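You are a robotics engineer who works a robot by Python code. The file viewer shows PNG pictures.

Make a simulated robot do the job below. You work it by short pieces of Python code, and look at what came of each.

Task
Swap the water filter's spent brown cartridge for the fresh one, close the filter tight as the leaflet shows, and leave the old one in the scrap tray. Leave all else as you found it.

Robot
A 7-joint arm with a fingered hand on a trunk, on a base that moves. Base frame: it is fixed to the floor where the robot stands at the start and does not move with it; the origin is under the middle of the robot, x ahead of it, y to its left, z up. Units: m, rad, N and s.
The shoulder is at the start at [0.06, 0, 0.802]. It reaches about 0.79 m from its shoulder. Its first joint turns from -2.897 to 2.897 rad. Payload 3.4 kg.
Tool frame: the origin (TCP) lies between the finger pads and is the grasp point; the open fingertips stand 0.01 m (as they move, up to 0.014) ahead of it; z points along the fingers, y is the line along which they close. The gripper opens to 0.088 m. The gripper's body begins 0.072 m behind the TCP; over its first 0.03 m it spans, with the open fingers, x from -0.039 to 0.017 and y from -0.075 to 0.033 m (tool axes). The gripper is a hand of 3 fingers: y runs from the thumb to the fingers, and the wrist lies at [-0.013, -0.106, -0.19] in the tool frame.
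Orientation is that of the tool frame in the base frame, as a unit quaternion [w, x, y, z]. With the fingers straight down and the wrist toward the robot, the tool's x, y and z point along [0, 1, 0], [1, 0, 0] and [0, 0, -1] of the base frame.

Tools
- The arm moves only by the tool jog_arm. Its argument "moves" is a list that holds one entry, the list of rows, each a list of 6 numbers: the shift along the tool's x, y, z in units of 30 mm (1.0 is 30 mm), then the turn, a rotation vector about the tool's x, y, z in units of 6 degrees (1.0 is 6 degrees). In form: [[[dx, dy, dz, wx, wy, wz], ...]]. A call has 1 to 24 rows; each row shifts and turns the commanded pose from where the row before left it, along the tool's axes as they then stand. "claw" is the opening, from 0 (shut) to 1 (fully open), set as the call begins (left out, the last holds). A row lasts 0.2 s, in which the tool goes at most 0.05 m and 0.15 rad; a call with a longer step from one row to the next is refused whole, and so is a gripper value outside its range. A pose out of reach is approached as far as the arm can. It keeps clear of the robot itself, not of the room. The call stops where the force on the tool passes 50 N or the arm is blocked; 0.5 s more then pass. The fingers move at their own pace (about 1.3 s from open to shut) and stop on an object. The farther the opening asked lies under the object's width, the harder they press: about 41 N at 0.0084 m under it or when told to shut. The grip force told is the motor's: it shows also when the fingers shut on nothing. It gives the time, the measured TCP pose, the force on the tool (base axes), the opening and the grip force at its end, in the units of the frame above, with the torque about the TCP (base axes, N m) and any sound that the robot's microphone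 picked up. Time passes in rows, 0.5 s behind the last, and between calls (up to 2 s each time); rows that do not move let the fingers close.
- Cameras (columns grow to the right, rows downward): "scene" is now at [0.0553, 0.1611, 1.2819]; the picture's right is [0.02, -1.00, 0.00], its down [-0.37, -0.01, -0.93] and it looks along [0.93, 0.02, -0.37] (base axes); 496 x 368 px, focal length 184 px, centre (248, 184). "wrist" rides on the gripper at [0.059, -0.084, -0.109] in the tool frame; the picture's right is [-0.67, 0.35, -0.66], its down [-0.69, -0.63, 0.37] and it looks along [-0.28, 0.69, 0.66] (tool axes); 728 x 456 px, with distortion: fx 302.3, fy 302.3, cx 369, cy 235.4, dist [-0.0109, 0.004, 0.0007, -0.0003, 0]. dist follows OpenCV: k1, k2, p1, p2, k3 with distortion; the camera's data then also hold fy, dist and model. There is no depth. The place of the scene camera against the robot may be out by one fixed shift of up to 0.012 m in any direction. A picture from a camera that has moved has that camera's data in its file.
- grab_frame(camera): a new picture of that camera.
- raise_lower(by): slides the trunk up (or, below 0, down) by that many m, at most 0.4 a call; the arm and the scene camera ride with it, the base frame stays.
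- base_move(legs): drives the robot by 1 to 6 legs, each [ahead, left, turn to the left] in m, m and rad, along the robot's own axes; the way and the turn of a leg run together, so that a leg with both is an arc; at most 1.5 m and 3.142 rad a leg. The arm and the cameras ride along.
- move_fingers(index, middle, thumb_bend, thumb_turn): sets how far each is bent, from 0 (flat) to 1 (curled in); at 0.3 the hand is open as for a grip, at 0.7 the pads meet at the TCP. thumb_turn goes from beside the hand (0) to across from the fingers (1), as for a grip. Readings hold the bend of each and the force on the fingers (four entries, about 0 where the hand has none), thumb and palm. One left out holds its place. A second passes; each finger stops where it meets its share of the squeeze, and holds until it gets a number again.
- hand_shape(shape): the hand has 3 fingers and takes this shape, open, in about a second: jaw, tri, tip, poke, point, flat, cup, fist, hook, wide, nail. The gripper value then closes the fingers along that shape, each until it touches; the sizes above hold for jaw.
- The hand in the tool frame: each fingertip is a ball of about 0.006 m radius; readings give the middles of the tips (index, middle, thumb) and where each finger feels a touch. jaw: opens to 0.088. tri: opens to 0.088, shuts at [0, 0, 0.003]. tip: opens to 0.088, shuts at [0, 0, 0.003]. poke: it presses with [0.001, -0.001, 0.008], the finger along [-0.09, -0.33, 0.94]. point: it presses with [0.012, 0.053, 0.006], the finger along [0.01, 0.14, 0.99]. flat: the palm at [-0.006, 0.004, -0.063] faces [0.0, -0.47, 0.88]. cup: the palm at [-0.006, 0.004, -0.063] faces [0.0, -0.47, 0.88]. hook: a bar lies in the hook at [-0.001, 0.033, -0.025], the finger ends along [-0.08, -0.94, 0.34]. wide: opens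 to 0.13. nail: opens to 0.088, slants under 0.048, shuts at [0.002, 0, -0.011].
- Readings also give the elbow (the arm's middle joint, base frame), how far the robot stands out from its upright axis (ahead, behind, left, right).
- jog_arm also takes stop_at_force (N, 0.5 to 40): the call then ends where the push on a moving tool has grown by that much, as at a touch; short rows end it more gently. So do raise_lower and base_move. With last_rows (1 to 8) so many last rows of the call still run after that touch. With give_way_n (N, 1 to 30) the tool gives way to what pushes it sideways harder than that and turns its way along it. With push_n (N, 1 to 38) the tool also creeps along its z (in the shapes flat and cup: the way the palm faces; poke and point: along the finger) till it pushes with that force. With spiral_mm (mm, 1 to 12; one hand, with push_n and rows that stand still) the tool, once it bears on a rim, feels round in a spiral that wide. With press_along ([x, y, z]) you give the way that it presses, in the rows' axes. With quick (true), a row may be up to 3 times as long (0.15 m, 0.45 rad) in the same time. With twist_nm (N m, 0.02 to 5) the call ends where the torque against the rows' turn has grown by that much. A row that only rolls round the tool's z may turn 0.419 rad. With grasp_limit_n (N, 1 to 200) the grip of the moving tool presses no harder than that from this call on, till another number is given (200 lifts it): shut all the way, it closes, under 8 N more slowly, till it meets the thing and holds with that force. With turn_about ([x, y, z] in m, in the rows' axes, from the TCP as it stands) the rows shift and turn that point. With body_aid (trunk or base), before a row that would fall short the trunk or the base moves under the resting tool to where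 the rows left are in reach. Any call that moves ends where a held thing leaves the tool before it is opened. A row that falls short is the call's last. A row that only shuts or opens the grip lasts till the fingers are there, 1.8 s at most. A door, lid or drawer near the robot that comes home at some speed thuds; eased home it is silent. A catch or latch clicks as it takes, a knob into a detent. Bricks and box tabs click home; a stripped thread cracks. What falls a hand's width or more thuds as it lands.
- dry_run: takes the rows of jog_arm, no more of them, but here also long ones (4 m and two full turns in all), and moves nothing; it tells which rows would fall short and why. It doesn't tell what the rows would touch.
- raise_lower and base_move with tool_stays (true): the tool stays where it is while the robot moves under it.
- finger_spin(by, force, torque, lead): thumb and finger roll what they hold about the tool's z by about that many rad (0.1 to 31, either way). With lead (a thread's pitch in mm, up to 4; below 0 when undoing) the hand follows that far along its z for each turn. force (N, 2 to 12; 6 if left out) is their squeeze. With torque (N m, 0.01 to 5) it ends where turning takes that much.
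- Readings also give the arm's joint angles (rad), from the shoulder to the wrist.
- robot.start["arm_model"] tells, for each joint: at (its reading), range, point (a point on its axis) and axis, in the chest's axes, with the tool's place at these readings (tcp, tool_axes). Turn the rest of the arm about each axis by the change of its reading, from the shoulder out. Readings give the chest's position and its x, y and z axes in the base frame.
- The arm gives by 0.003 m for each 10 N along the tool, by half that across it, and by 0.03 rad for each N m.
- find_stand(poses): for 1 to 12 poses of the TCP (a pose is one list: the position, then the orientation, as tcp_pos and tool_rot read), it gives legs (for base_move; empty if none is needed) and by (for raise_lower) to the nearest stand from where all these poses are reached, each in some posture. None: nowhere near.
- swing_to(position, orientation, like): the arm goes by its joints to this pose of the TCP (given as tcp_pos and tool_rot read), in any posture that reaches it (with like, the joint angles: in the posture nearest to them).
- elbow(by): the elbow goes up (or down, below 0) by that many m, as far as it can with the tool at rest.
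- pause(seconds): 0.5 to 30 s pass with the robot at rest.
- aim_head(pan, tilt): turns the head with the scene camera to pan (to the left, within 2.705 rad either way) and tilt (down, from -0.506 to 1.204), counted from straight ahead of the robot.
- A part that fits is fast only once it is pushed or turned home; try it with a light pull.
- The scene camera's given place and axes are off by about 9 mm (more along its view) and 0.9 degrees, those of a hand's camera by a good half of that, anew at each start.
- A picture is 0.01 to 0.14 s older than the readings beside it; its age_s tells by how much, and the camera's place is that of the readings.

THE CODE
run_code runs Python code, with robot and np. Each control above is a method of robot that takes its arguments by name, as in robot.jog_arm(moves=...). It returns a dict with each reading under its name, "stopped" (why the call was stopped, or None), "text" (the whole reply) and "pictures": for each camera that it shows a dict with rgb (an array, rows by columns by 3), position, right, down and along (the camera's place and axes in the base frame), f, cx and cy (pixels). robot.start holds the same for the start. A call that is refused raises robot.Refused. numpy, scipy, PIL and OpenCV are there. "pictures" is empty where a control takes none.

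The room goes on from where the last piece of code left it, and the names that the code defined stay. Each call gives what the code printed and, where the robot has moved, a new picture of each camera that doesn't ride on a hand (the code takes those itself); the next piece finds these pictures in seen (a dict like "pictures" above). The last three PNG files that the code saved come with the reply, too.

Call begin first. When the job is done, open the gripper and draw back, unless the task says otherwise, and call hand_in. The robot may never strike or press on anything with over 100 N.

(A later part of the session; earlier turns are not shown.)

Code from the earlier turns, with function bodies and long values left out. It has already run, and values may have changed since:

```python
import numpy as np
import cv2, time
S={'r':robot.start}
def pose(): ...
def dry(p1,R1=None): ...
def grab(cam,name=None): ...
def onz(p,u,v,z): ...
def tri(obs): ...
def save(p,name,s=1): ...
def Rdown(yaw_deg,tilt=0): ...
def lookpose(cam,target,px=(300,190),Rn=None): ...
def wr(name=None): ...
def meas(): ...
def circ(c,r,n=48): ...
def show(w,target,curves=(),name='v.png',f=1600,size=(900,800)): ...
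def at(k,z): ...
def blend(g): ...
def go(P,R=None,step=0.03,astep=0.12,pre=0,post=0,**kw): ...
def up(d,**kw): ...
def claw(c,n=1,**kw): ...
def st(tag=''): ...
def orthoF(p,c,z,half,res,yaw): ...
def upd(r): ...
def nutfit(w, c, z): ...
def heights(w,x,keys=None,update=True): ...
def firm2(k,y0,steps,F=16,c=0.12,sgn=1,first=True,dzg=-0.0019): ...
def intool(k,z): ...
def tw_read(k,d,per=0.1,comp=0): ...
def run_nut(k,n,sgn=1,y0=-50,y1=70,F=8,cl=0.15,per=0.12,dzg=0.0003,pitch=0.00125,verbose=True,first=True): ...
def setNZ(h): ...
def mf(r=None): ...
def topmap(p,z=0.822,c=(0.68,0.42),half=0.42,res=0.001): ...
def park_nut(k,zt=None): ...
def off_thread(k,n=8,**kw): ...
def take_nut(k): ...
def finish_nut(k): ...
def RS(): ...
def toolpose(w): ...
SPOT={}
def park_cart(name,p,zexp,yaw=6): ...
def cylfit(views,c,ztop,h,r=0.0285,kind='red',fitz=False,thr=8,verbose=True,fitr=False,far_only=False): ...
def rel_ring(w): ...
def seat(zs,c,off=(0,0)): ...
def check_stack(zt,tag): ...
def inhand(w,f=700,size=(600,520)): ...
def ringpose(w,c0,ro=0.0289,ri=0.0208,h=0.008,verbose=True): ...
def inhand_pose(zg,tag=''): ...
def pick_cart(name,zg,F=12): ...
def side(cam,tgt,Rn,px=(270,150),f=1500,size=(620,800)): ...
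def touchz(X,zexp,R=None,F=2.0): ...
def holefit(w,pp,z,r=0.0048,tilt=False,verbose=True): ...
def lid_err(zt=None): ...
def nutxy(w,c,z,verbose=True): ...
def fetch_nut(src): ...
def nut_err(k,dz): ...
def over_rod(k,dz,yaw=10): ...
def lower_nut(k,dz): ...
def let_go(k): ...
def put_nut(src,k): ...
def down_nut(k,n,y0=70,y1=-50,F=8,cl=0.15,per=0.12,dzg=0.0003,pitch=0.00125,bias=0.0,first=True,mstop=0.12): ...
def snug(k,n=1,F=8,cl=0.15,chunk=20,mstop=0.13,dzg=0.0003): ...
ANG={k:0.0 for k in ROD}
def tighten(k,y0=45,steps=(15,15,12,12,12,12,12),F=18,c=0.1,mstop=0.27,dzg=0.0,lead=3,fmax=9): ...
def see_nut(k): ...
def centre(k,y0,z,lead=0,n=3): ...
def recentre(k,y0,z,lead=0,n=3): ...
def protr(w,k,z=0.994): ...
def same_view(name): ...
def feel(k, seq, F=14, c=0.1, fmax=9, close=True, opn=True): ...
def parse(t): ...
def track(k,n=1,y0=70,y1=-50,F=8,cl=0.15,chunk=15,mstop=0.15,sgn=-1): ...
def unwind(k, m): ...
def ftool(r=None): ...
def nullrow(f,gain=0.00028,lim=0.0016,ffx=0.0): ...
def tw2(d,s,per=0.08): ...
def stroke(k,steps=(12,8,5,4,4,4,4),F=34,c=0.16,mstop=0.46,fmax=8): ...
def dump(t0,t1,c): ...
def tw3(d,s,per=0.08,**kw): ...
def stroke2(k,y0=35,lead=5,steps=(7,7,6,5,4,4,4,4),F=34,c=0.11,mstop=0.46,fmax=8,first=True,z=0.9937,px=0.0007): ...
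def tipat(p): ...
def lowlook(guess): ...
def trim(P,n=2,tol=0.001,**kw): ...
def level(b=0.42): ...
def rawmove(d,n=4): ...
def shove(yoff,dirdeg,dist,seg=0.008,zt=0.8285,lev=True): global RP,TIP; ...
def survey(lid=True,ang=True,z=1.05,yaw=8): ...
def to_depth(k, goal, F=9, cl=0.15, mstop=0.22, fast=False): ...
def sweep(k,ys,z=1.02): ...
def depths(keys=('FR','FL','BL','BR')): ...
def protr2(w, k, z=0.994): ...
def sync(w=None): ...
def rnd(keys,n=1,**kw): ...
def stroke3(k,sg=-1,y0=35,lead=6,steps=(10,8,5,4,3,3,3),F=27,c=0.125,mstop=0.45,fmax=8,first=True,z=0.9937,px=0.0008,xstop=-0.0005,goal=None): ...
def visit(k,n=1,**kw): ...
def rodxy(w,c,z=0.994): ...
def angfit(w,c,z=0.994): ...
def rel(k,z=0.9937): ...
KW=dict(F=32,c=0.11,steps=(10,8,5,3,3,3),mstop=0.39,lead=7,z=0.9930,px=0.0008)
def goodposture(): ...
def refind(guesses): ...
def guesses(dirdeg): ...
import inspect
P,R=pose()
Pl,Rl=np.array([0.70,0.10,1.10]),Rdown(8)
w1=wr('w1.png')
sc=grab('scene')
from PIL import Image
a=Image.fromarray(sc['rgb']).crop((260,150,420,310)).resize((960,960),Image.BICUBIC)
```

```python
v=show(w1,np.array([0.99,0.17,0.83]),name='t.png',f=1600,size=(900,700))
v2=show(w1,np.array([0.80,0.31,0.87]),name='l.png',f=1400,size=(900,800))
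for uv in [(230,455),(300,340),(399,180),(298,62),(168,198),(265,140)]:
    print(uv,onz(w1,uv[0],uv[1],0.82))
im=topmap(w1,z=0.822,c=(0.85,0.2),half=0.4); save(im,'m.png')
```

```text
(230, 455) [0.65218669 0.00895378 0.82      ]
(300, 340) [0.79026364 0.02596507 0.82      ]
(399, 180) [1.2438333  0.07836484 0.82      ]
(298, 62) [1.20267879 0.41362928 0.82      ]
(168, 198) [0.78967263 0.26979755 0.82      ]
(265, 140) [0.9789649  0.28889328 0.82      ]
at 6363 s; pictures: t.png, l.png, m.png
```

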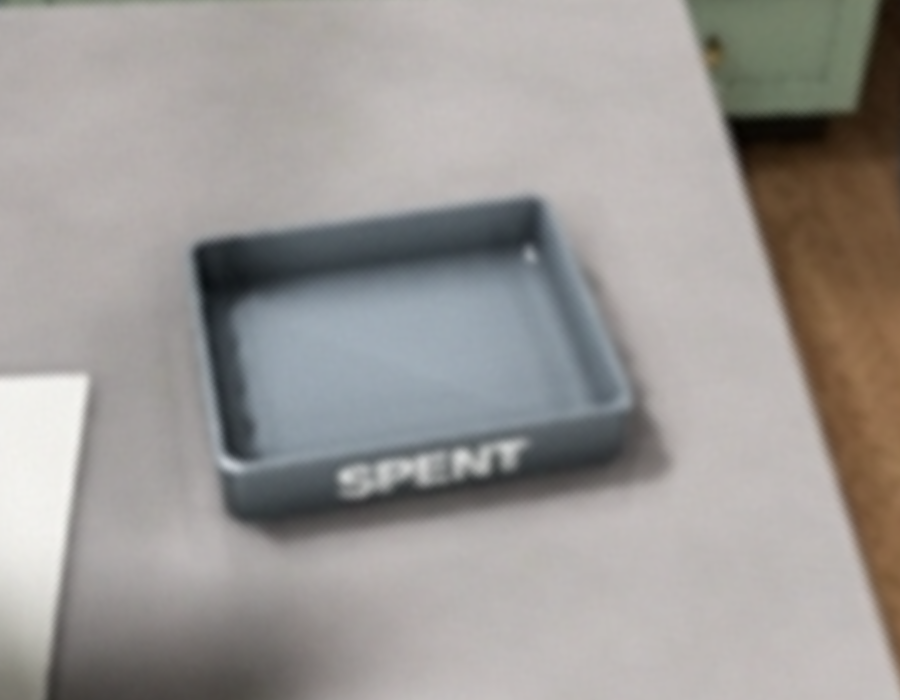

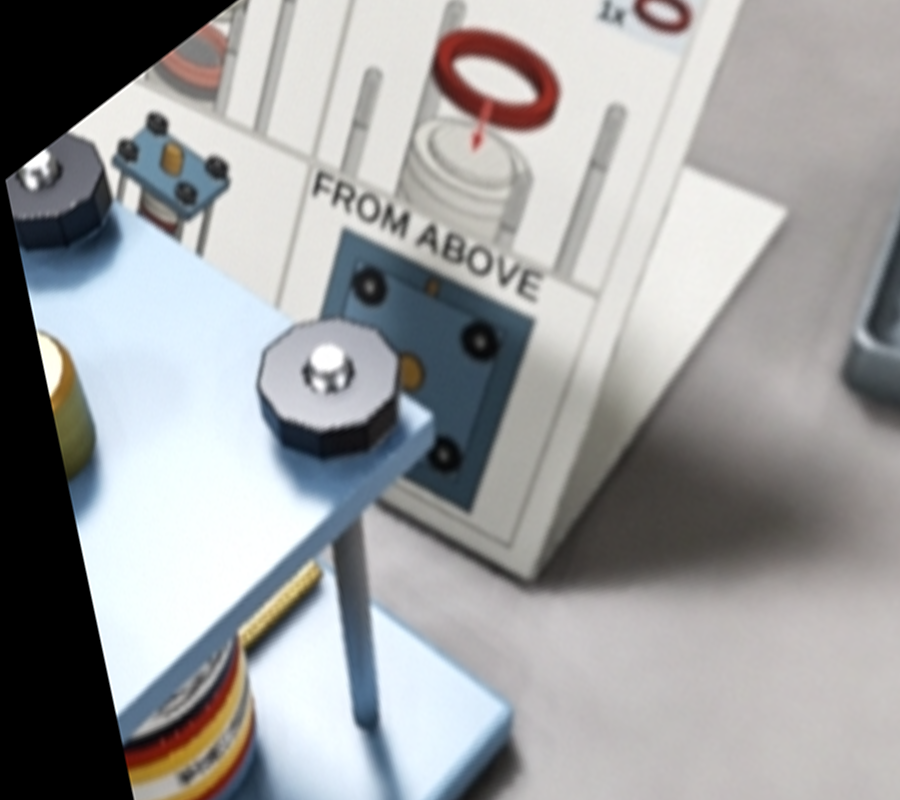

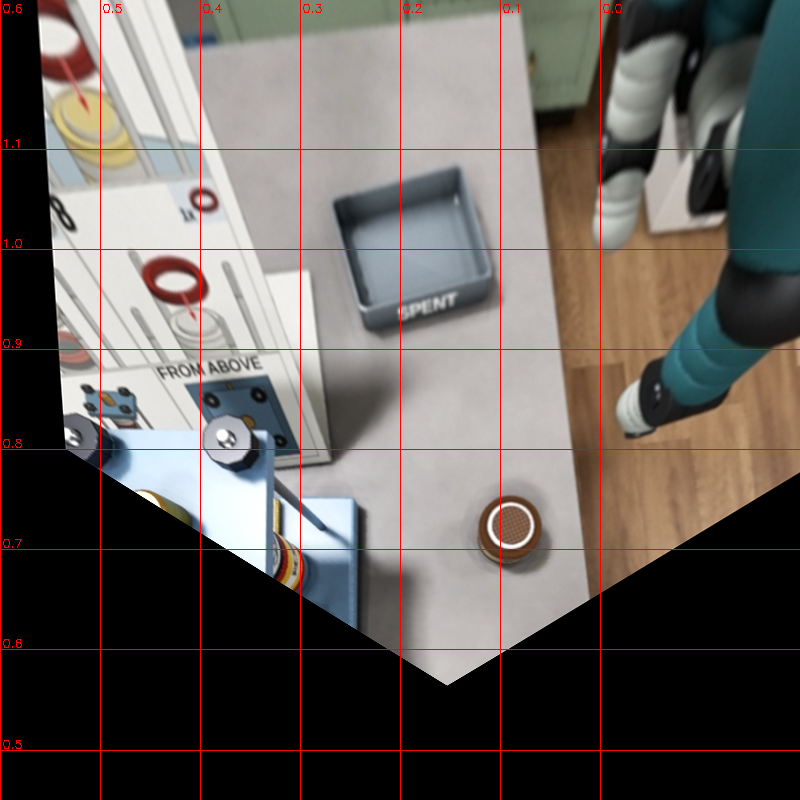

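```python
go(np.array([0.62,0.20,1.15]),Rdown(8),post=2); st()
ims=[]
for pan,tilt in [(-0.7,0.75),(-1.5,0.85),(-2.4,0.85)]:
    upd(robot.aim_head(pan=pan,tilt=tilt)); s=grab('scene'); ims.append(s)
save(np.hstack([s['rgb'] for s in ims]),'h.png')
print(S['r']['robot x, y, heading'],S['r']['stands out'])
```

```text
(off cmd by [-0.1  2.6  4. ] )
 t 6365.1  p [0.6199, 0.2026, 1.154] yaw 8.2 F  [-0.27, 0.38, 0.13] M [0.0, 0.0, -0.01] gap 0.0394 ff [0.1, 0.1, 0.0]
[0.1789, 0.2588, 0.112] [0.477, 0.272, 0.267, 0.275]
at 6370 s; pictures: scene, h.png
```

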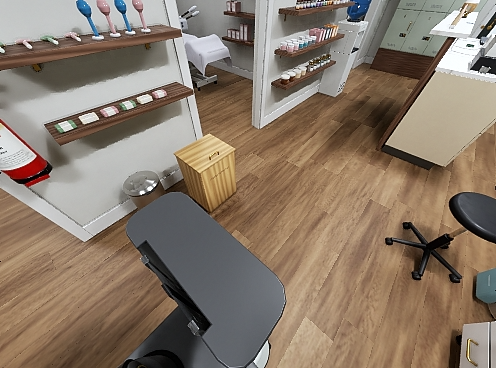

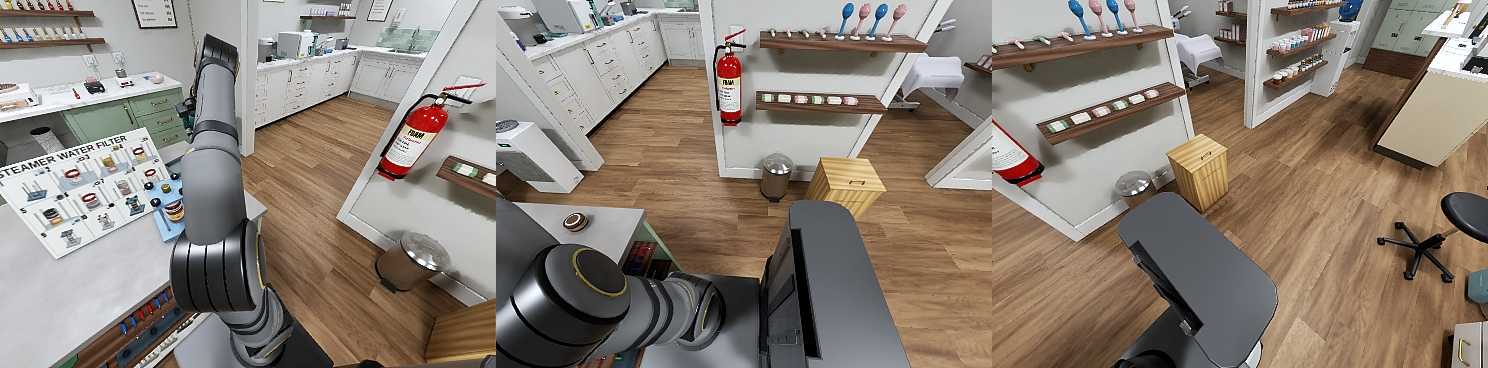

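```python
s=ims[1]
for n,uv in dict(wallL=(224,176),wall2=(262,178),bin_front=(277,200),binL=(266,193),binR=(288,195),hamp=(312,196),door=(108,168),white=(75,193),white2=(88,176),wallR=(432,186)).items():
    print(n,onz(s,uv[0],uv[1],0.0).round(2))
s=ims[2]
for n,uv in dict(wallL=(88,240),hamp_front=(211,212),hamp_r=(236,192),hamp_l=(188,194),stool=(415,277),stool2=(388,241),cart=(462,335)).items():
    print(n,onz(s,uv[0],uv[1],0.0).round(2))
s=ims[0]
for n,uv in dict(wallL=(337,219),bin=(392,291),hamp=(425,360)).items():
    print(n,onz(s,uv[0],uv[1],0.0).round(2))
# floor map
def floormap(views,c=(0.5,-0.4),half=1.3,res=0.003):
    out=[]
    for s in views:
        im=np.ascontiguousarray(orthoF(s,c,0.0,half,res,0))
        for xx in np.arange(-0.5,2.0,0.5):
            vv=int((c[0]+half-xx)/res); cv2.line(im,(0,vv),(im.shape[1],vv),(255,0,0),1); cv2.putText(im,'%.1f'%xx,(2,vv-2),0,0.5,(255,0,0))
        for yy in np.arange(-1.5,1.0,0.5):
            uu=int((c[1]+half-yy)/res); cv2.line(im,(uu,0),(uu,im.shape[0]),(255,0,0),1); cv2.putText(im,'%.1f'%yy,(uu+2,14),0,0.5,(255,0,0))
        out.append(im)
    return np.hstack(out)
save(floormap(ims[:2]),'fm.png')
```

```text
wallL [ 0.6  -0.94  0.  ]
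wall2 [ 0.21 -0.99 -0.  ]
bin_front [ 0.04 -0.73  0.  ]
binL [ 0.15 -0.8  -0.  ]
binR [-0.06 -0.81  0.  ]
hamp [-0.29 -0.84  0.  ]
door [ 1.87 -0.83  0.  ]
white [ 1.95 -0.47  0.  ]
white2 [ 1.99 -0.69  0.  ]
wallR [-1.46 -1.18  0.  ]
wallL [ 0.58 -0.97  0.  ]
hamp_front [-0.3  -0.55  0.  ]
hamp_r [-0.6  -0.58  0.  ]
hamp_l [-0.24 -0.86  0.  ]
stool [-1.06  0.83  0.  ]
stool2 [-1.19  0.59  0.  ]
cart [-0.93  1.12  0.  ]
wallL [ 0.57 -0.9   0.  ]
bin [-0.02 -0.7   0.  ]
hamp [-0.29 -0.5  -0.  ]
at 6370 s; pictures: fm.png
```

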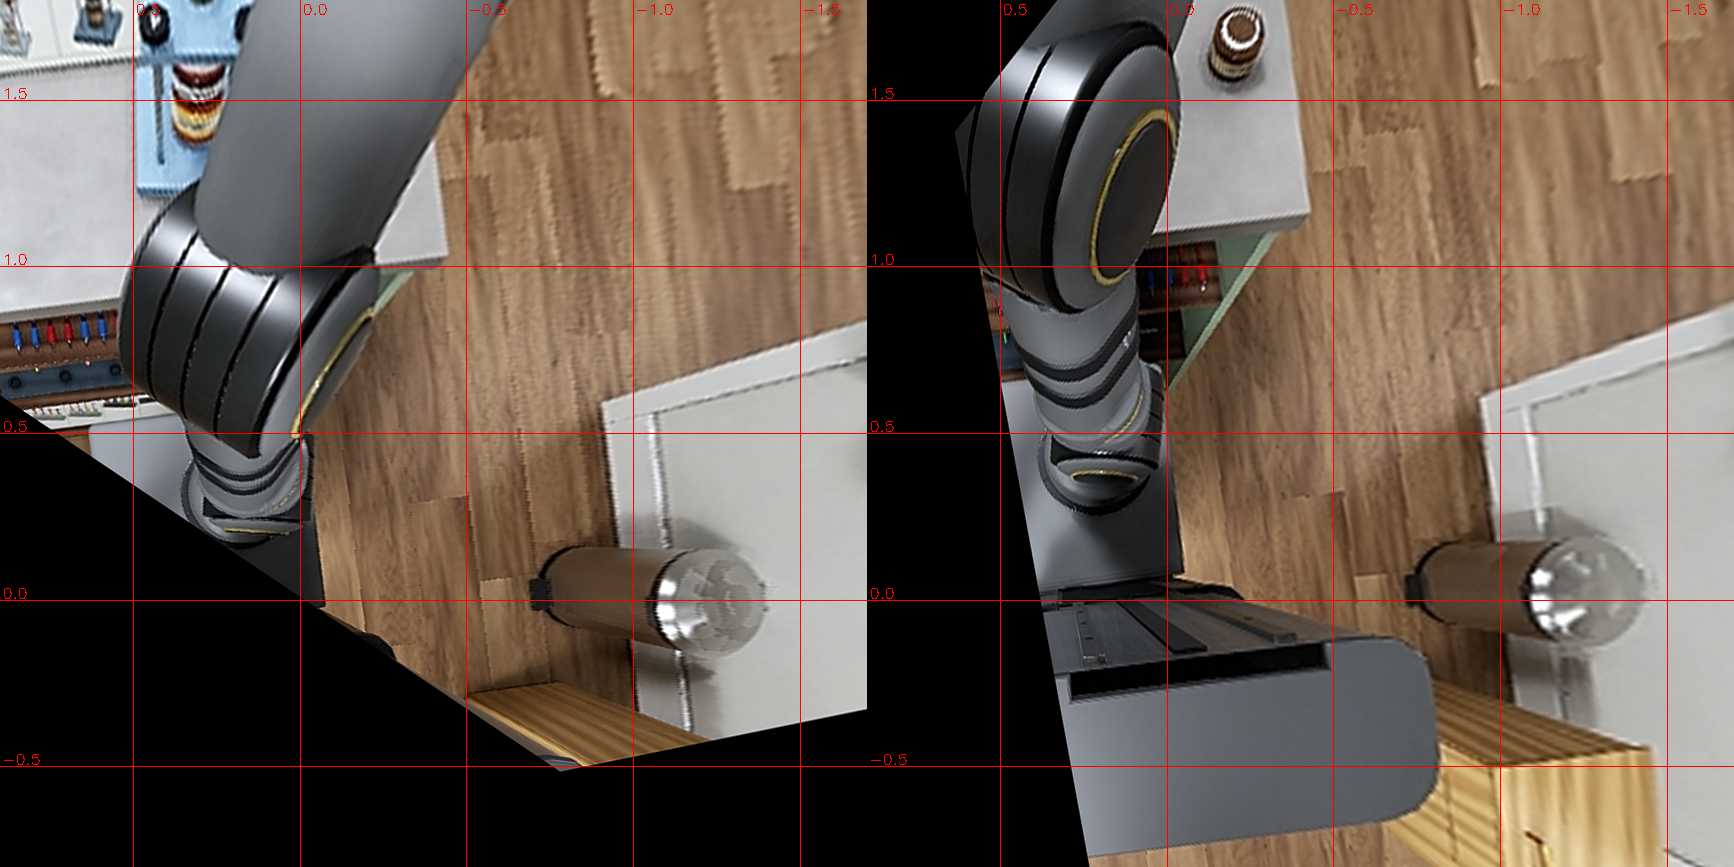

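```python
TH=0.117; et=np.array([np.cos(TH),np.sin(TH)]); en=np.array([-np.sin(TH),np.cos(TH)])
def tn(p): return np.array([et@np.array(p[:2]),en@np.array(p[:2])]).round(3)
def B(): return np.array(S['r']['robot x, y, heading'])
print(tn(B()),B())
upd(robot.base_move(legs=[[-0.015,-0.36,0]])); blend(1); sync(); print(S['r']['stopped'],tn(B()),B(),S['r']['stands out'])
ims2=[]
for pan,tilt in [(-0.2,0.9),(-1.5,0.95)]:
    upd(robot.aim_head(pan=pan,tilt=tilt)); s=grab('scene'); ims2.append(s)
save(np.hstack([cv2.resize(s['rgb'],None,fx=2,fy=2,interpolation=cv2.INTER_CUBIC) for s in ims2]),'h.png')
```

```text
[0.208 0.236] [0.1789 0.2588 0.112 ]
None [ 0.187 -0.122] [ 0.1999 -0.0994  0.103 ] [0.477, 0.271, 0.279, 0.264]
at 6376 s; pictures: scene, h.png
```

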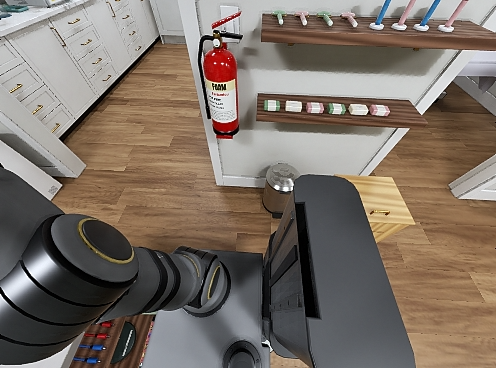

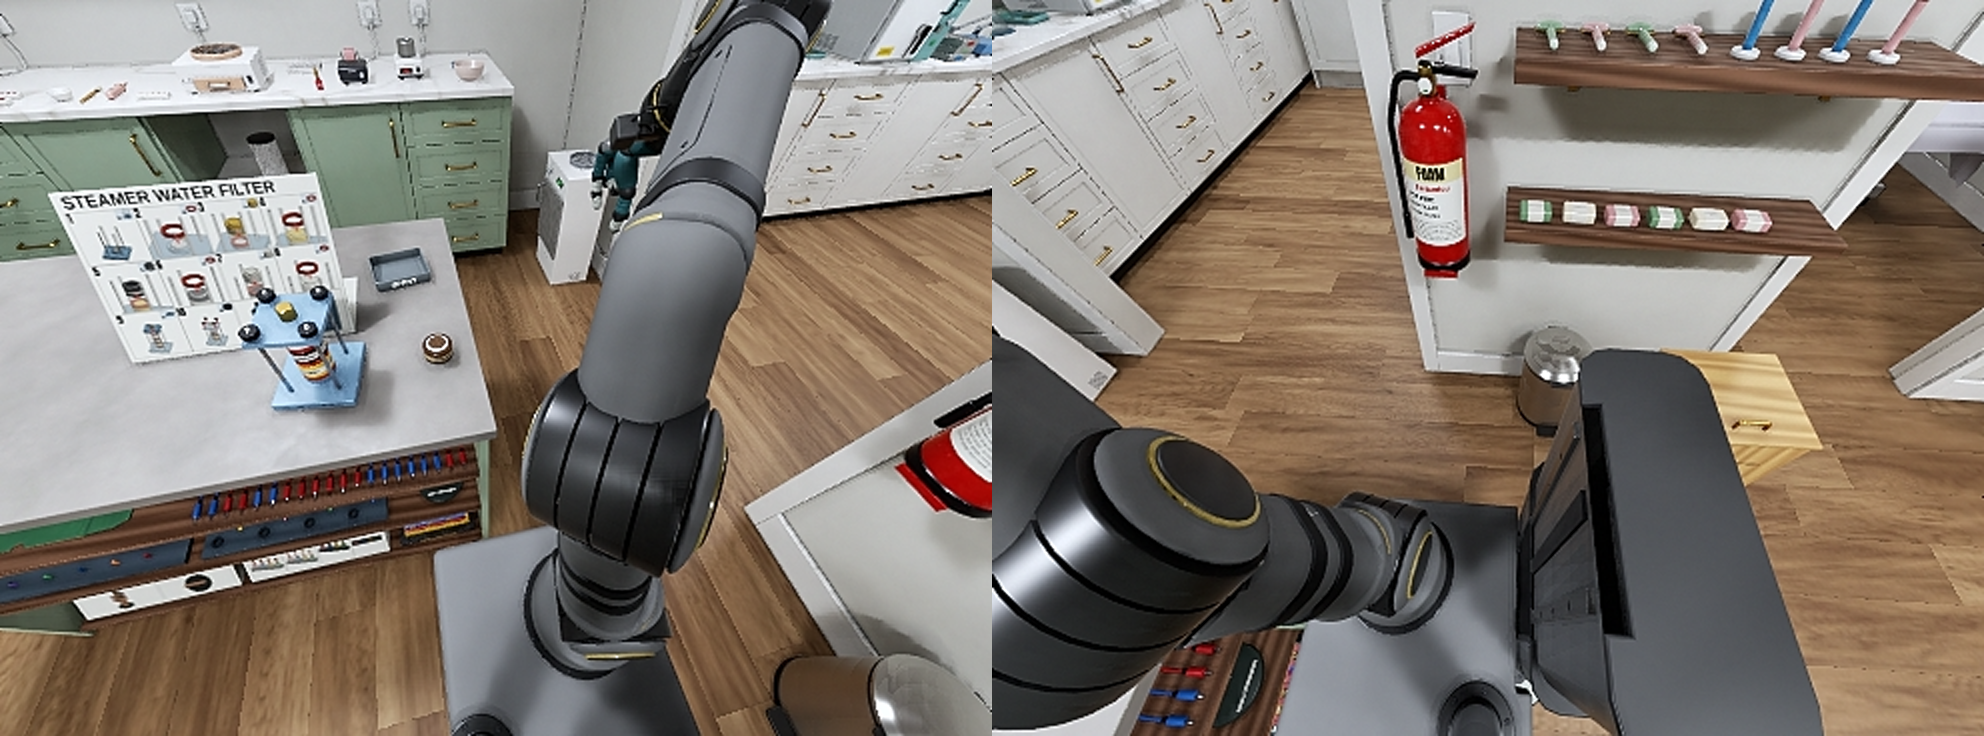

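```python
for n,(a,b) in dict(ext=((235,121),(226,134)),extvalve=((235,47),(218,43)),low=((260,112),(256,121)),upp=((264,50),(261,42)),lowR=((392,113),(427,127))).items():
    X=tri([(ims[1],)+a,(ims2[1],)+b]); X=X[0] if isinstance(X,tuple) else X
    print(n,np.round(X,3),tn(X))
s=ims2[1]
for n,uv in dict(wall=(217,186),pedal=(276,218),bin=(264,208)).items():
    X=onz(s,uv[0],uv[1],0.0); print(n,X.round(2),tn(X))
s=ims2[0]
for n,uv,z in [('wall',(373,255),0),('pedal',(385,355),0),('tabcorner',(248,215),0.82),('tabfar',(221,110),0.82),('tabfoot',(244,267),0)]:
    X=onz(s,uv[0],uv[1],z); print(n,X.round(2),tn(X))
```

```text
ext [ 0.403 -0.782  0.734] [ 0.309 -0.823]
extvalve [ 0.37  -0.726  1.153] [ 0.283 -0.764]
low [ 0.254 -0.883  0.761] [ 0.149 -0.906]
upp [ 0.253 -0.92   1.104] [ 0.143 -0.943]
lowR [-0.552 -0.889  0.826] [-0.652 -0.819]
wall [ 0.59 -0.92  0.  ] [ 0.482 -0.988]
pedal [ 0.04 -0.71  0.  ] [-0.047 -0.705]
bin [ 0.14 -0.78  0.  ] [ 0.051 -0.79 ]
wall [ 0.56 -0.91  0.  ] [ 0.449 -0.965]
pedal [ 0.04 -0.69  0.  ] [-0.043 -0.694]
tabcorner [0.52 0.02 0.82] [ 0.519 -0.044]
tabfar [1.2  0.11 0.82] [ 1.209 -0.034]
tabfoot [0.56 0.04 0.  ] [ 0.565 -0.025]
at 6376 s; pictures: none, as the robot has not moved
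```

```python
def drive_tn(t,n,h=TH):
    b=B(); tgt=t*et+n*en; dlt=tgt-b[:2]
    hm=(b[2]+h)/2; c,s_=np.cos(hm),np.sin(hm)
    leg=[float(c*dlt[0]+s_*dlt[1]),float(-s_*dlt[0]+c*dlt[1]),float(h-b[2])]
    upd(robot.base_move(legs=[leg])); blend(1); sync()
    print('leg',np.round(leg,3),S['r']['stopped'],'now',tn(B()),B(),S['r']['stands out'])
drive_tn(0.205,-0.365)
ims3=[]
for pan,tilt in [(0.3,1.1),(-1.3,1.0)]:
    upd(robot.aim_head(pan=pan,tilt=tilt)); s=grab('scene'); ims3.append(s)
save(np.hstack([cv2.resize(s['rgb'],None,fx=2,fy=2,interpolation=cv2.INTER_CUBIC) for s in ims3]),'h.png')
print(ims3[0]['position'],tn(ims3[0]['position']))
```

```text
leg [ 0.02  -0.243  0.014] None now [ 0.212 -0.356] [ 0.2517 -0.3284  0.126 ] [0.477, 0.271, 0.268, 0.266]
[ 0.2379 -0.1468  1.3589] [ 0.219 -0.174]
at 6383 s; pictures: scene, h.png
```

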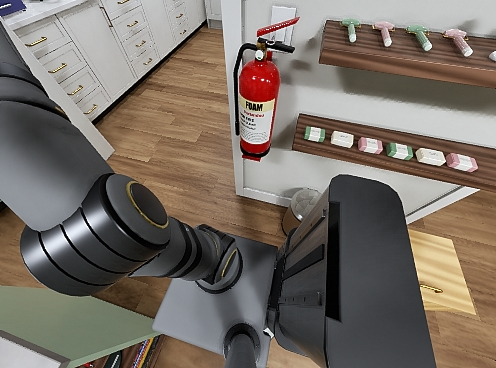

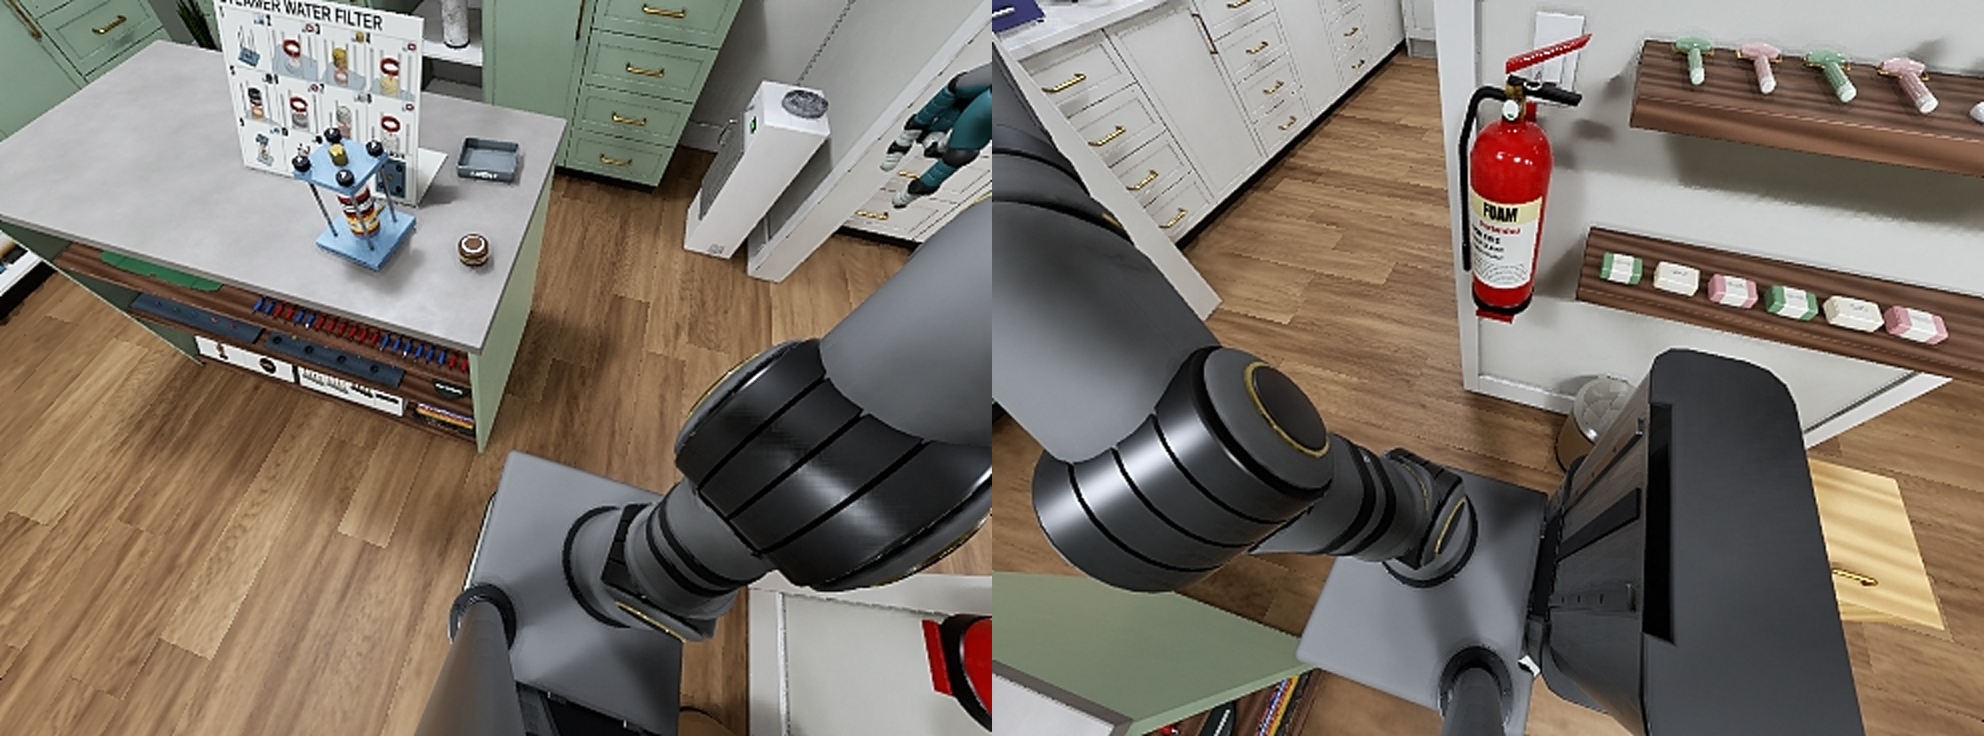

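```python
drive_tn(0.26,-0.39)
n=tn(B())[1]
assert -0.41<n<-0.375
drive_tn(0.55,-0.392)
upd(robot.aim_head(pan=0.7,tilt=0.9)); s=grab('scene'); save(s,'h.png',2)
```

```text
leg [ 0.048 -0.035 -0.009] None now [ 0.259 -0.388] [ 0.3022 -0.3554  0.116 ] [0.476, 0.266, 0.273, 0.278]
leg [ 0.291 -0.004  0.001] None now [ 0.548 -0.395] [ 0.5907 -0.3282  0.109 ] [0.476, 0.277, 0.272, 0.277]
at 6388 s; pictures: scene, h.png
```

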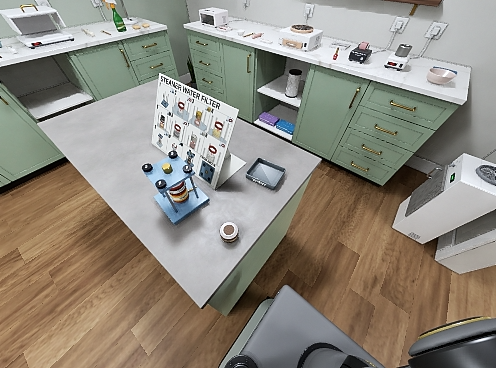

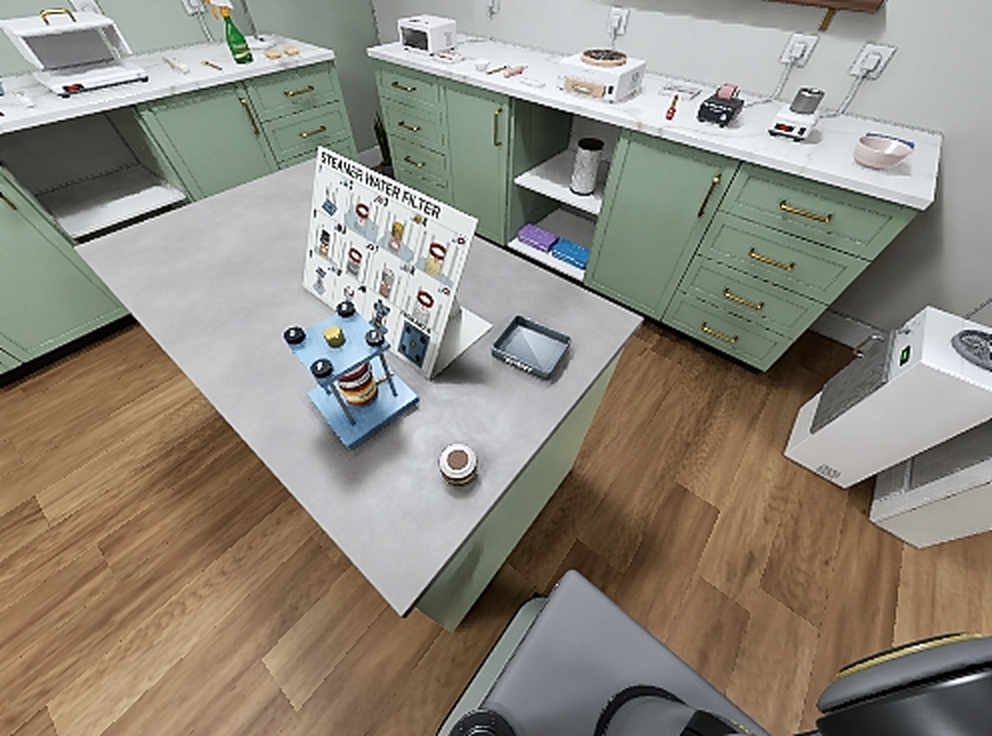

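```python
drive_tn(0.72,-0.41)
drive_tn(0.88,-0.485)
b=B(); print(tn(b))
assert tn(b)[1]<-0.47
print(pose()[0])
upd(robot.base_move(legs=[[0,0,float(TH+np.pi/2-b[2])]])); blend(1); sync(); st(); print(S['r']['stopped'],tn(B()),B(),S['r']['stands out'])
upd(robot.aim_head(pan=-0.1,tilt=0.75)); s=grab('scene'); save(s,'h.png',2)
```

```text
leg [ 0.172 -0.014  0.008] None now [ 0.723 -0.409] [ 0.7658 -0.3221  0.117 ] [0.477, 0.273, 0.275, 0.277]
leg [ 0.157 -0.076  0.   ] None now [ 0.882 -0.488] [ 0.9331 -0.3813  0.117 ] [0.476, 0.262, 0.275, 0.262]
[ 0.882 -0.488]
[ 1.3722 -0.4273  1.1516]
 t 6395.4  p [0.9821, 0.0635, 1.1528] yaw 98.4 F [-0.5, 0.3, -0.3] M [-0.02, 0.0, -0.02] gap 0.0394 ff [0.0, 0.0, 0.0]
None [ 0.88  -0.486] [ 0.9306 -0.3797  1.686 ] [0.476, 0.267, 0.274, 0.269]
at 6397 s; pictures: scene, h.png
```

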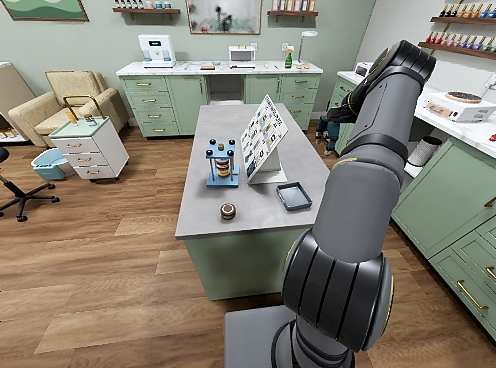

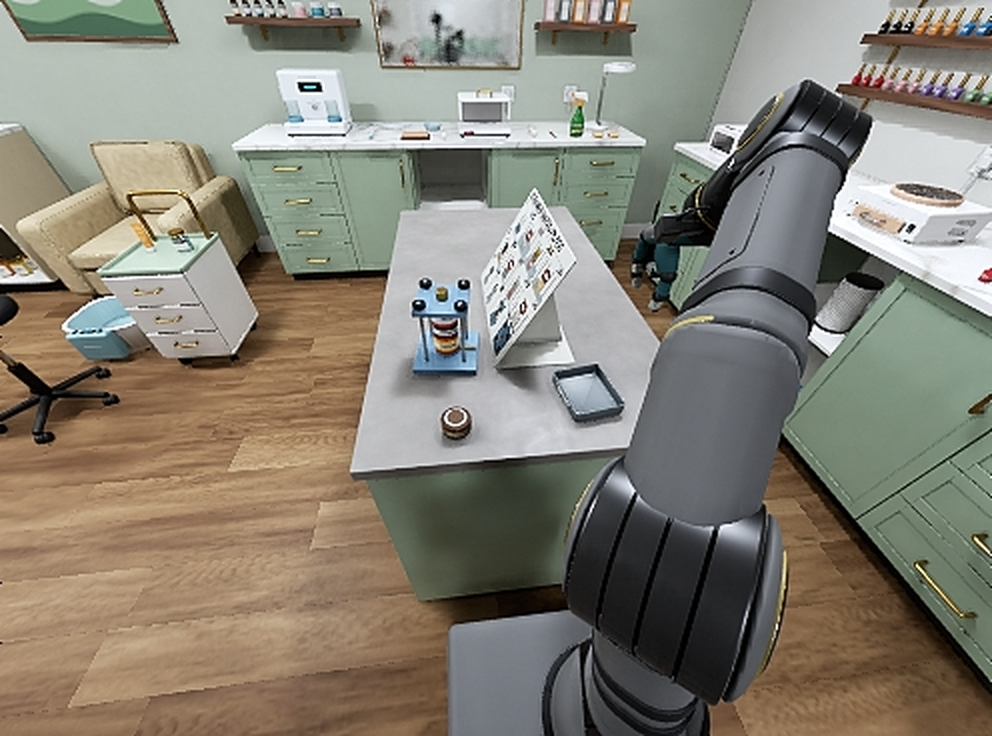

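```python
print(S['r']['joint angles'],S['r']['chest position'])
dry(np.array([0.985,0.183,0.85]),Rdown(104))
dry(np.array([0.714,0.094,0.846]),Rdown(110))
upd(robot.hand_shape(shape='tri')); claw(0.82,2)
go(np.array([0.93,0.08,1.02]),Rdown(100),post=4); st(); wt1=wr()
go(np.array([0.93,0.15,0.94]),Rdown(100),post=4); st(); wt2=wr()
save(np.hstack([wt1['rgb'],wt2['rgb']]),'h.png')
```

```text
[-1.388, 0.269, -2.103, 1.356, 0.637, 1.4, -0.644] [0.9312, -0.3768, 0.9505]
every row is in reach
fingertips at the last pose, as now bent (base frame): [[0.977, 0.208, 0.846], [0.991, 0.182, 0.889], [0.99, 0.157, 0.846]]
every row is in reach
fingertips at the last pose, as now bent (base frame): [[0.704, 0.118, 0.843], [0.721, 0.093, 0.886], [0.722, 0.068, 0.843]]
 t 6401.6  p [0.9299, 0.0796, 1.0202] yaw 100.0 F  [-0.17, 0.06, -0.46] M [0.0, 0.02, -0.01] gap 0.0733 ff [0.0, 0.0, 0.1]
 t 6403.3  p [0.9328, 0.149, 0.9404] yaw 100.0 F  [0.26, 0.65, -0.33] M [-0.02, -0.01, 0.0] gap 0.0733 ff [0.0, 0.0, 0.0]
at 6403 s; pictures: scene, h.png
```

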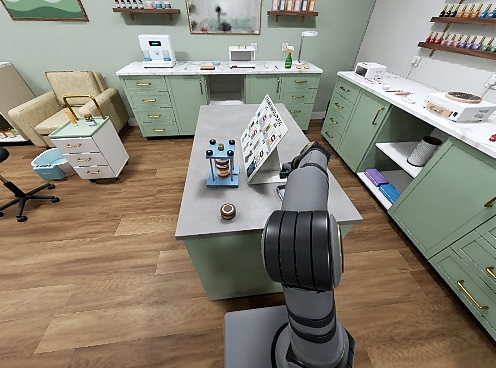

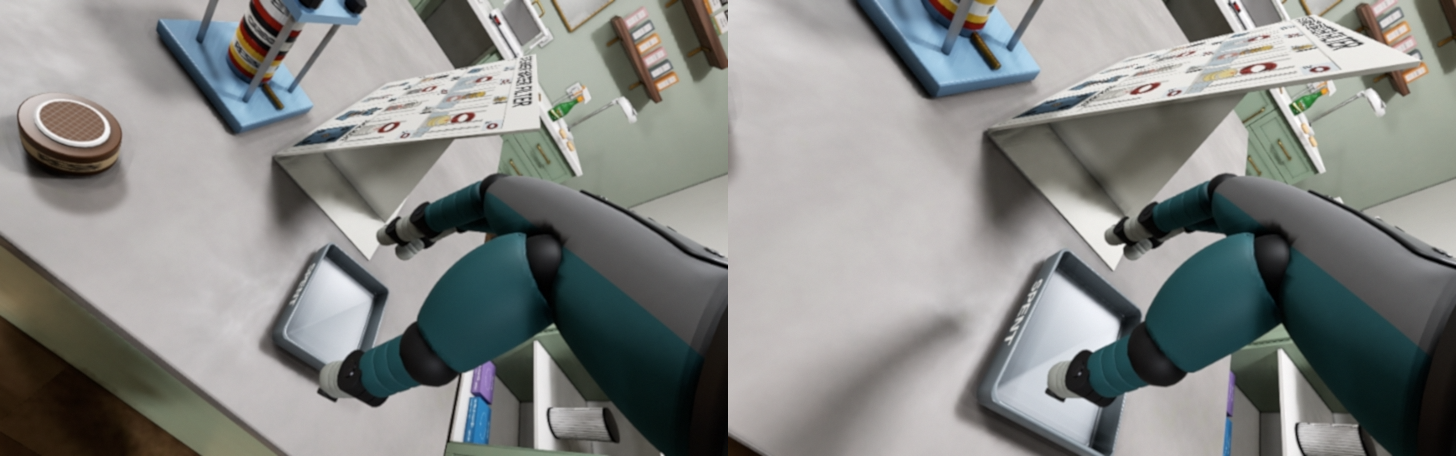

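```python
print(tri([(wt1,331,245),(wt2,334,249),(w1,265,180)]))
print(tri([(wt1,274,336),(wt2,252,396)]))
def grid(p,z,c,half=0.1,res=0.0004):
    im=np.ascontiguousarray(orthoF(p,c,z,half,res,0))
    for xx in np.arange(0.5,1.3,0.02):
        vv=int(round((c[0]+half-xx)/res))
        if 0<=vv<im.shape[0]: cv2.line(im,(0,vv),(14,vv),(255,0,0),1); cv2.putText(im,'%.2f'%xx,(16,vv+4),0,0.35,(255,0,0))
    for yy in np.arange(-0.1,0.5,0.02):
        uu=int(round((c[1]+half-yy)/res))
        if 0<=uu<im.shape[1]: cv2.line(im,(uu,0),(uu,14),(255,0,0),1); cv2.putText(im,'%.2f'%yy,(uu-12,26),0,0.35,(255,0,0))
    return im
save(np.hstack([grid(p,0.842,(0.985,0.18)) for p in (w1,wt1,wt2)]),'m.png')
```

```text
(array([0.9190935 , 0.23452386, 0.83538536]), [array([-4.3, -0.8]), array([-2.6,  1.7]), array([ 1.3, -5. ])])
(array([0.95017178, 0.10972302, 0.83498165]), [array([0.1, 0. ]), array([-0.1, -0. ])])
at 6403 s; pictures: m.png
```

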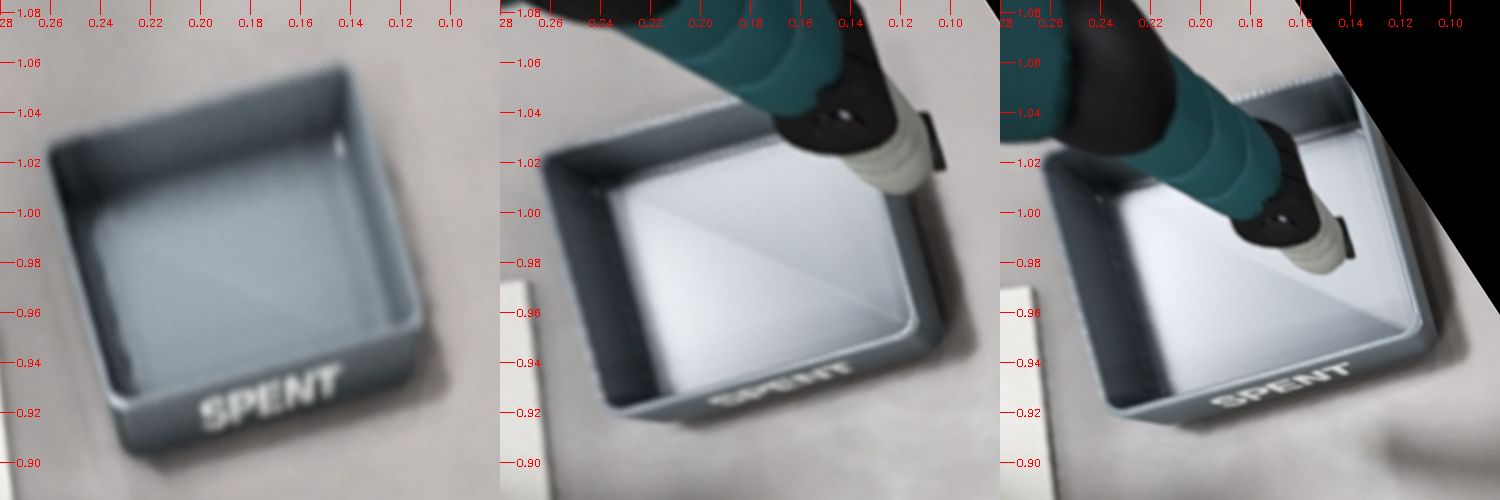

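```python
TRAY=np.array([0.9885,0.188])
go(np.array([0.90,0.08,0.96]),Rdown(104))
P0=np.array([0.7142,0.0944,0.846])
go(at(P0,0.95),Rdown(108),post=4); st(); wa=wr(); sync(wa)
go(at(P0,0.895),step=0.02,post=4,claw=0.82); st(); wb=wr(); sync(wb)
v=show(wb,at(P0,0.85),[circ(at(P0,0.853),0.0285),circ(at(P0,0.823),0.0285),circ(at(P0,0.860),0.022)],name=None,f=900,size=(700,600))
v2=show(wa,at(P0,0.85),[circ(at(P0,0.853),0.0285),circ(at(P0,0.823),0.0285),circ(at(P0,0.860),0.022)],name=None,f=1100,size=(700,600))
save(np.hstack([v['ov'],v2['ov']]),'h.png')
```

```text
t 6406.8  p [0.7152, 0.0962, 0.9513] yaw 107.9 F  [-0.73, 0.35, 0.11] M [-0.01, 0.0, 0.02] gap 0.0733 ff [0.1, 0.0, 0.0]
 t 6408.3  p [0.7145, 0.0938, 0.8946] yaw 107.9 F  [0.22, 0.2, -0.04] M [0.01, 0.02, -0.02] gap 0.0733 ff [0.0, 0.0, 0.0]
at 6408 s; pictures: scene, h.png
```

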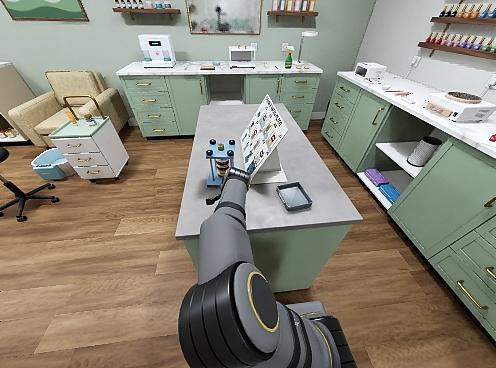

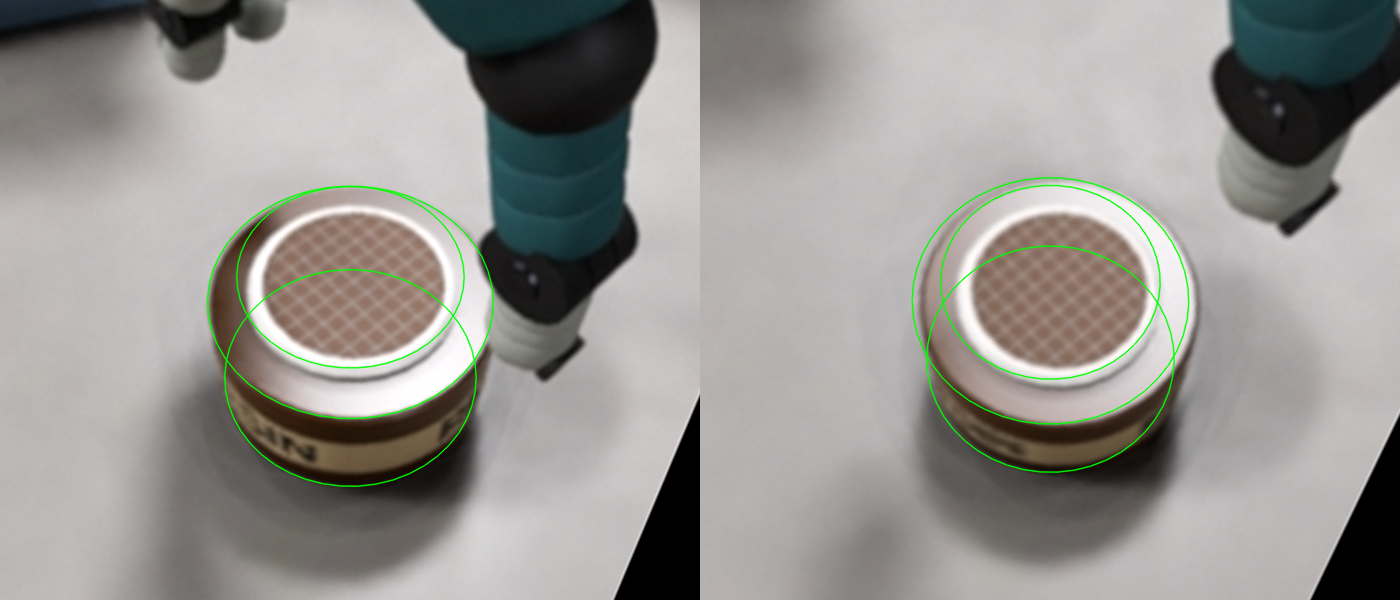

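```python
a=np.array([0.7146,0.0943,0.845])
r=go(at(a,0.848),step=0.008,post=2,stop_at_force=5); print(r['stopped']); trim(at(a,0.845),n=3,tol=0.0008); st('low')
assert not r['stopped']
r=claw(0.4,4,grasp_limit_n=12); st('grip'); print(S['r']['fingertips'],S['r']['finger_force'])
zg=meas()[0][2]
up(0.012,step=0.003,post=3); st('lift')
up(0.04,step=0.008,post=3); st('up')
w=wr(); P,R=toolpose(w)
v=show(w,P,[circ(at(P,P[2]+0.853-zg),0.0285),circ(at(P,P[2]+0.823-zg),0.0285)],name='h.png',f=700,size=(800,700))
```

```text
None
  trim 3 [1.6 0.7 0.4]
low t 6413.3  p [0.7126, 0.0927, 0.8451] yaw 107.9 F  [-0.04, 0.24, 0.0] M [0.0, 0.01, -0.01] gap 0.0733 ff [0.0, 0.1, 0.0]
grip t 6414.7  p [0.7125, 0.0928, 0.8452] yaw 107.9 F  [0.19, -0.08, 0.06] M [0.02, 0.01, 0.0] gap 0.0503 ff [4.6, 6.9, 11.3]
[[0.0069, 0.0322, 0.0035], [-0.0067, 0.0331, 0.0021], [0.0007, -0.0311, 0.0025]] 12.3
lift t 6416.2  p [0.7141, 0.093, 0.8564] yaw 107.9 F  [-0.12, -0.38, -0.66] M [0.01, 0.03, -0.02] gap 0.0501 ff [4.7, 7.2, 11.8]
up t 6417.9  p [0.7132, 0.0908, 0.8955] yaw 107.9 F  [0.02, -0.36, -0.79] M [0.01, 0.01, -0.03] gap 0.0501 ff [4.7, 7.1, 11.7]
at 6418 s; pictures: scene, h.png
```

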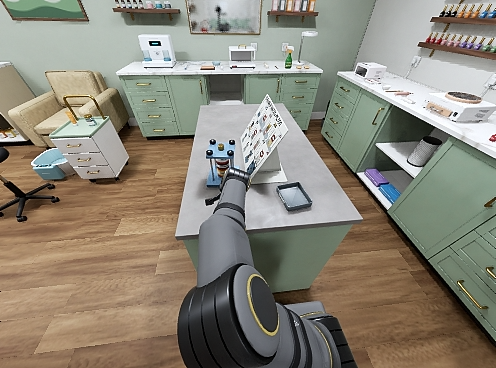

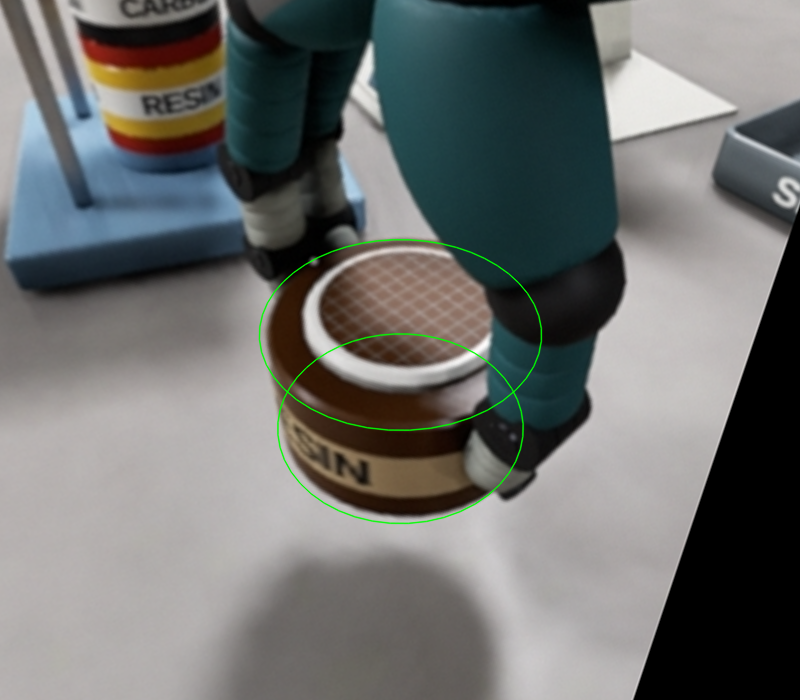

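```python
go(np.array([0.90,0.125,0.90]),Rdown(104),step=0.018)
go(at(TRAY,0.895),step=0.015,post=4); sync(); trim(at(TRAY,0.895),n=2,tol=0.0015); st('over')
w=wr(); P,R=toolpose(w)
rim=np.array([(0.920,0.237,0.842),(0.952,0.111,0.842),(1.057,0.142,0.842),(1.025,0.263,0.842),(0.920,0.237,0.842)])
v=show(w,at(TRAY,0.86),[rim,circ(at(P,P[2]+0.823-zg),0.0285),circ(at(P,0.824),0.0285)],name='h.png',f=700,size=(800,700))
```

```text
trim 2 [-0.9  0.5 -0.4]
over t 6425.6  p [0.9891, 0.187, 0.8947] yaw 104.0 F  [-0.35, -0.53, -0.97] M [0.02, -0.01, 0.01] gap 0.0498 ff [4.7, 7.1, 11.6]
at 6426 s; pictures: scene, h.png
```

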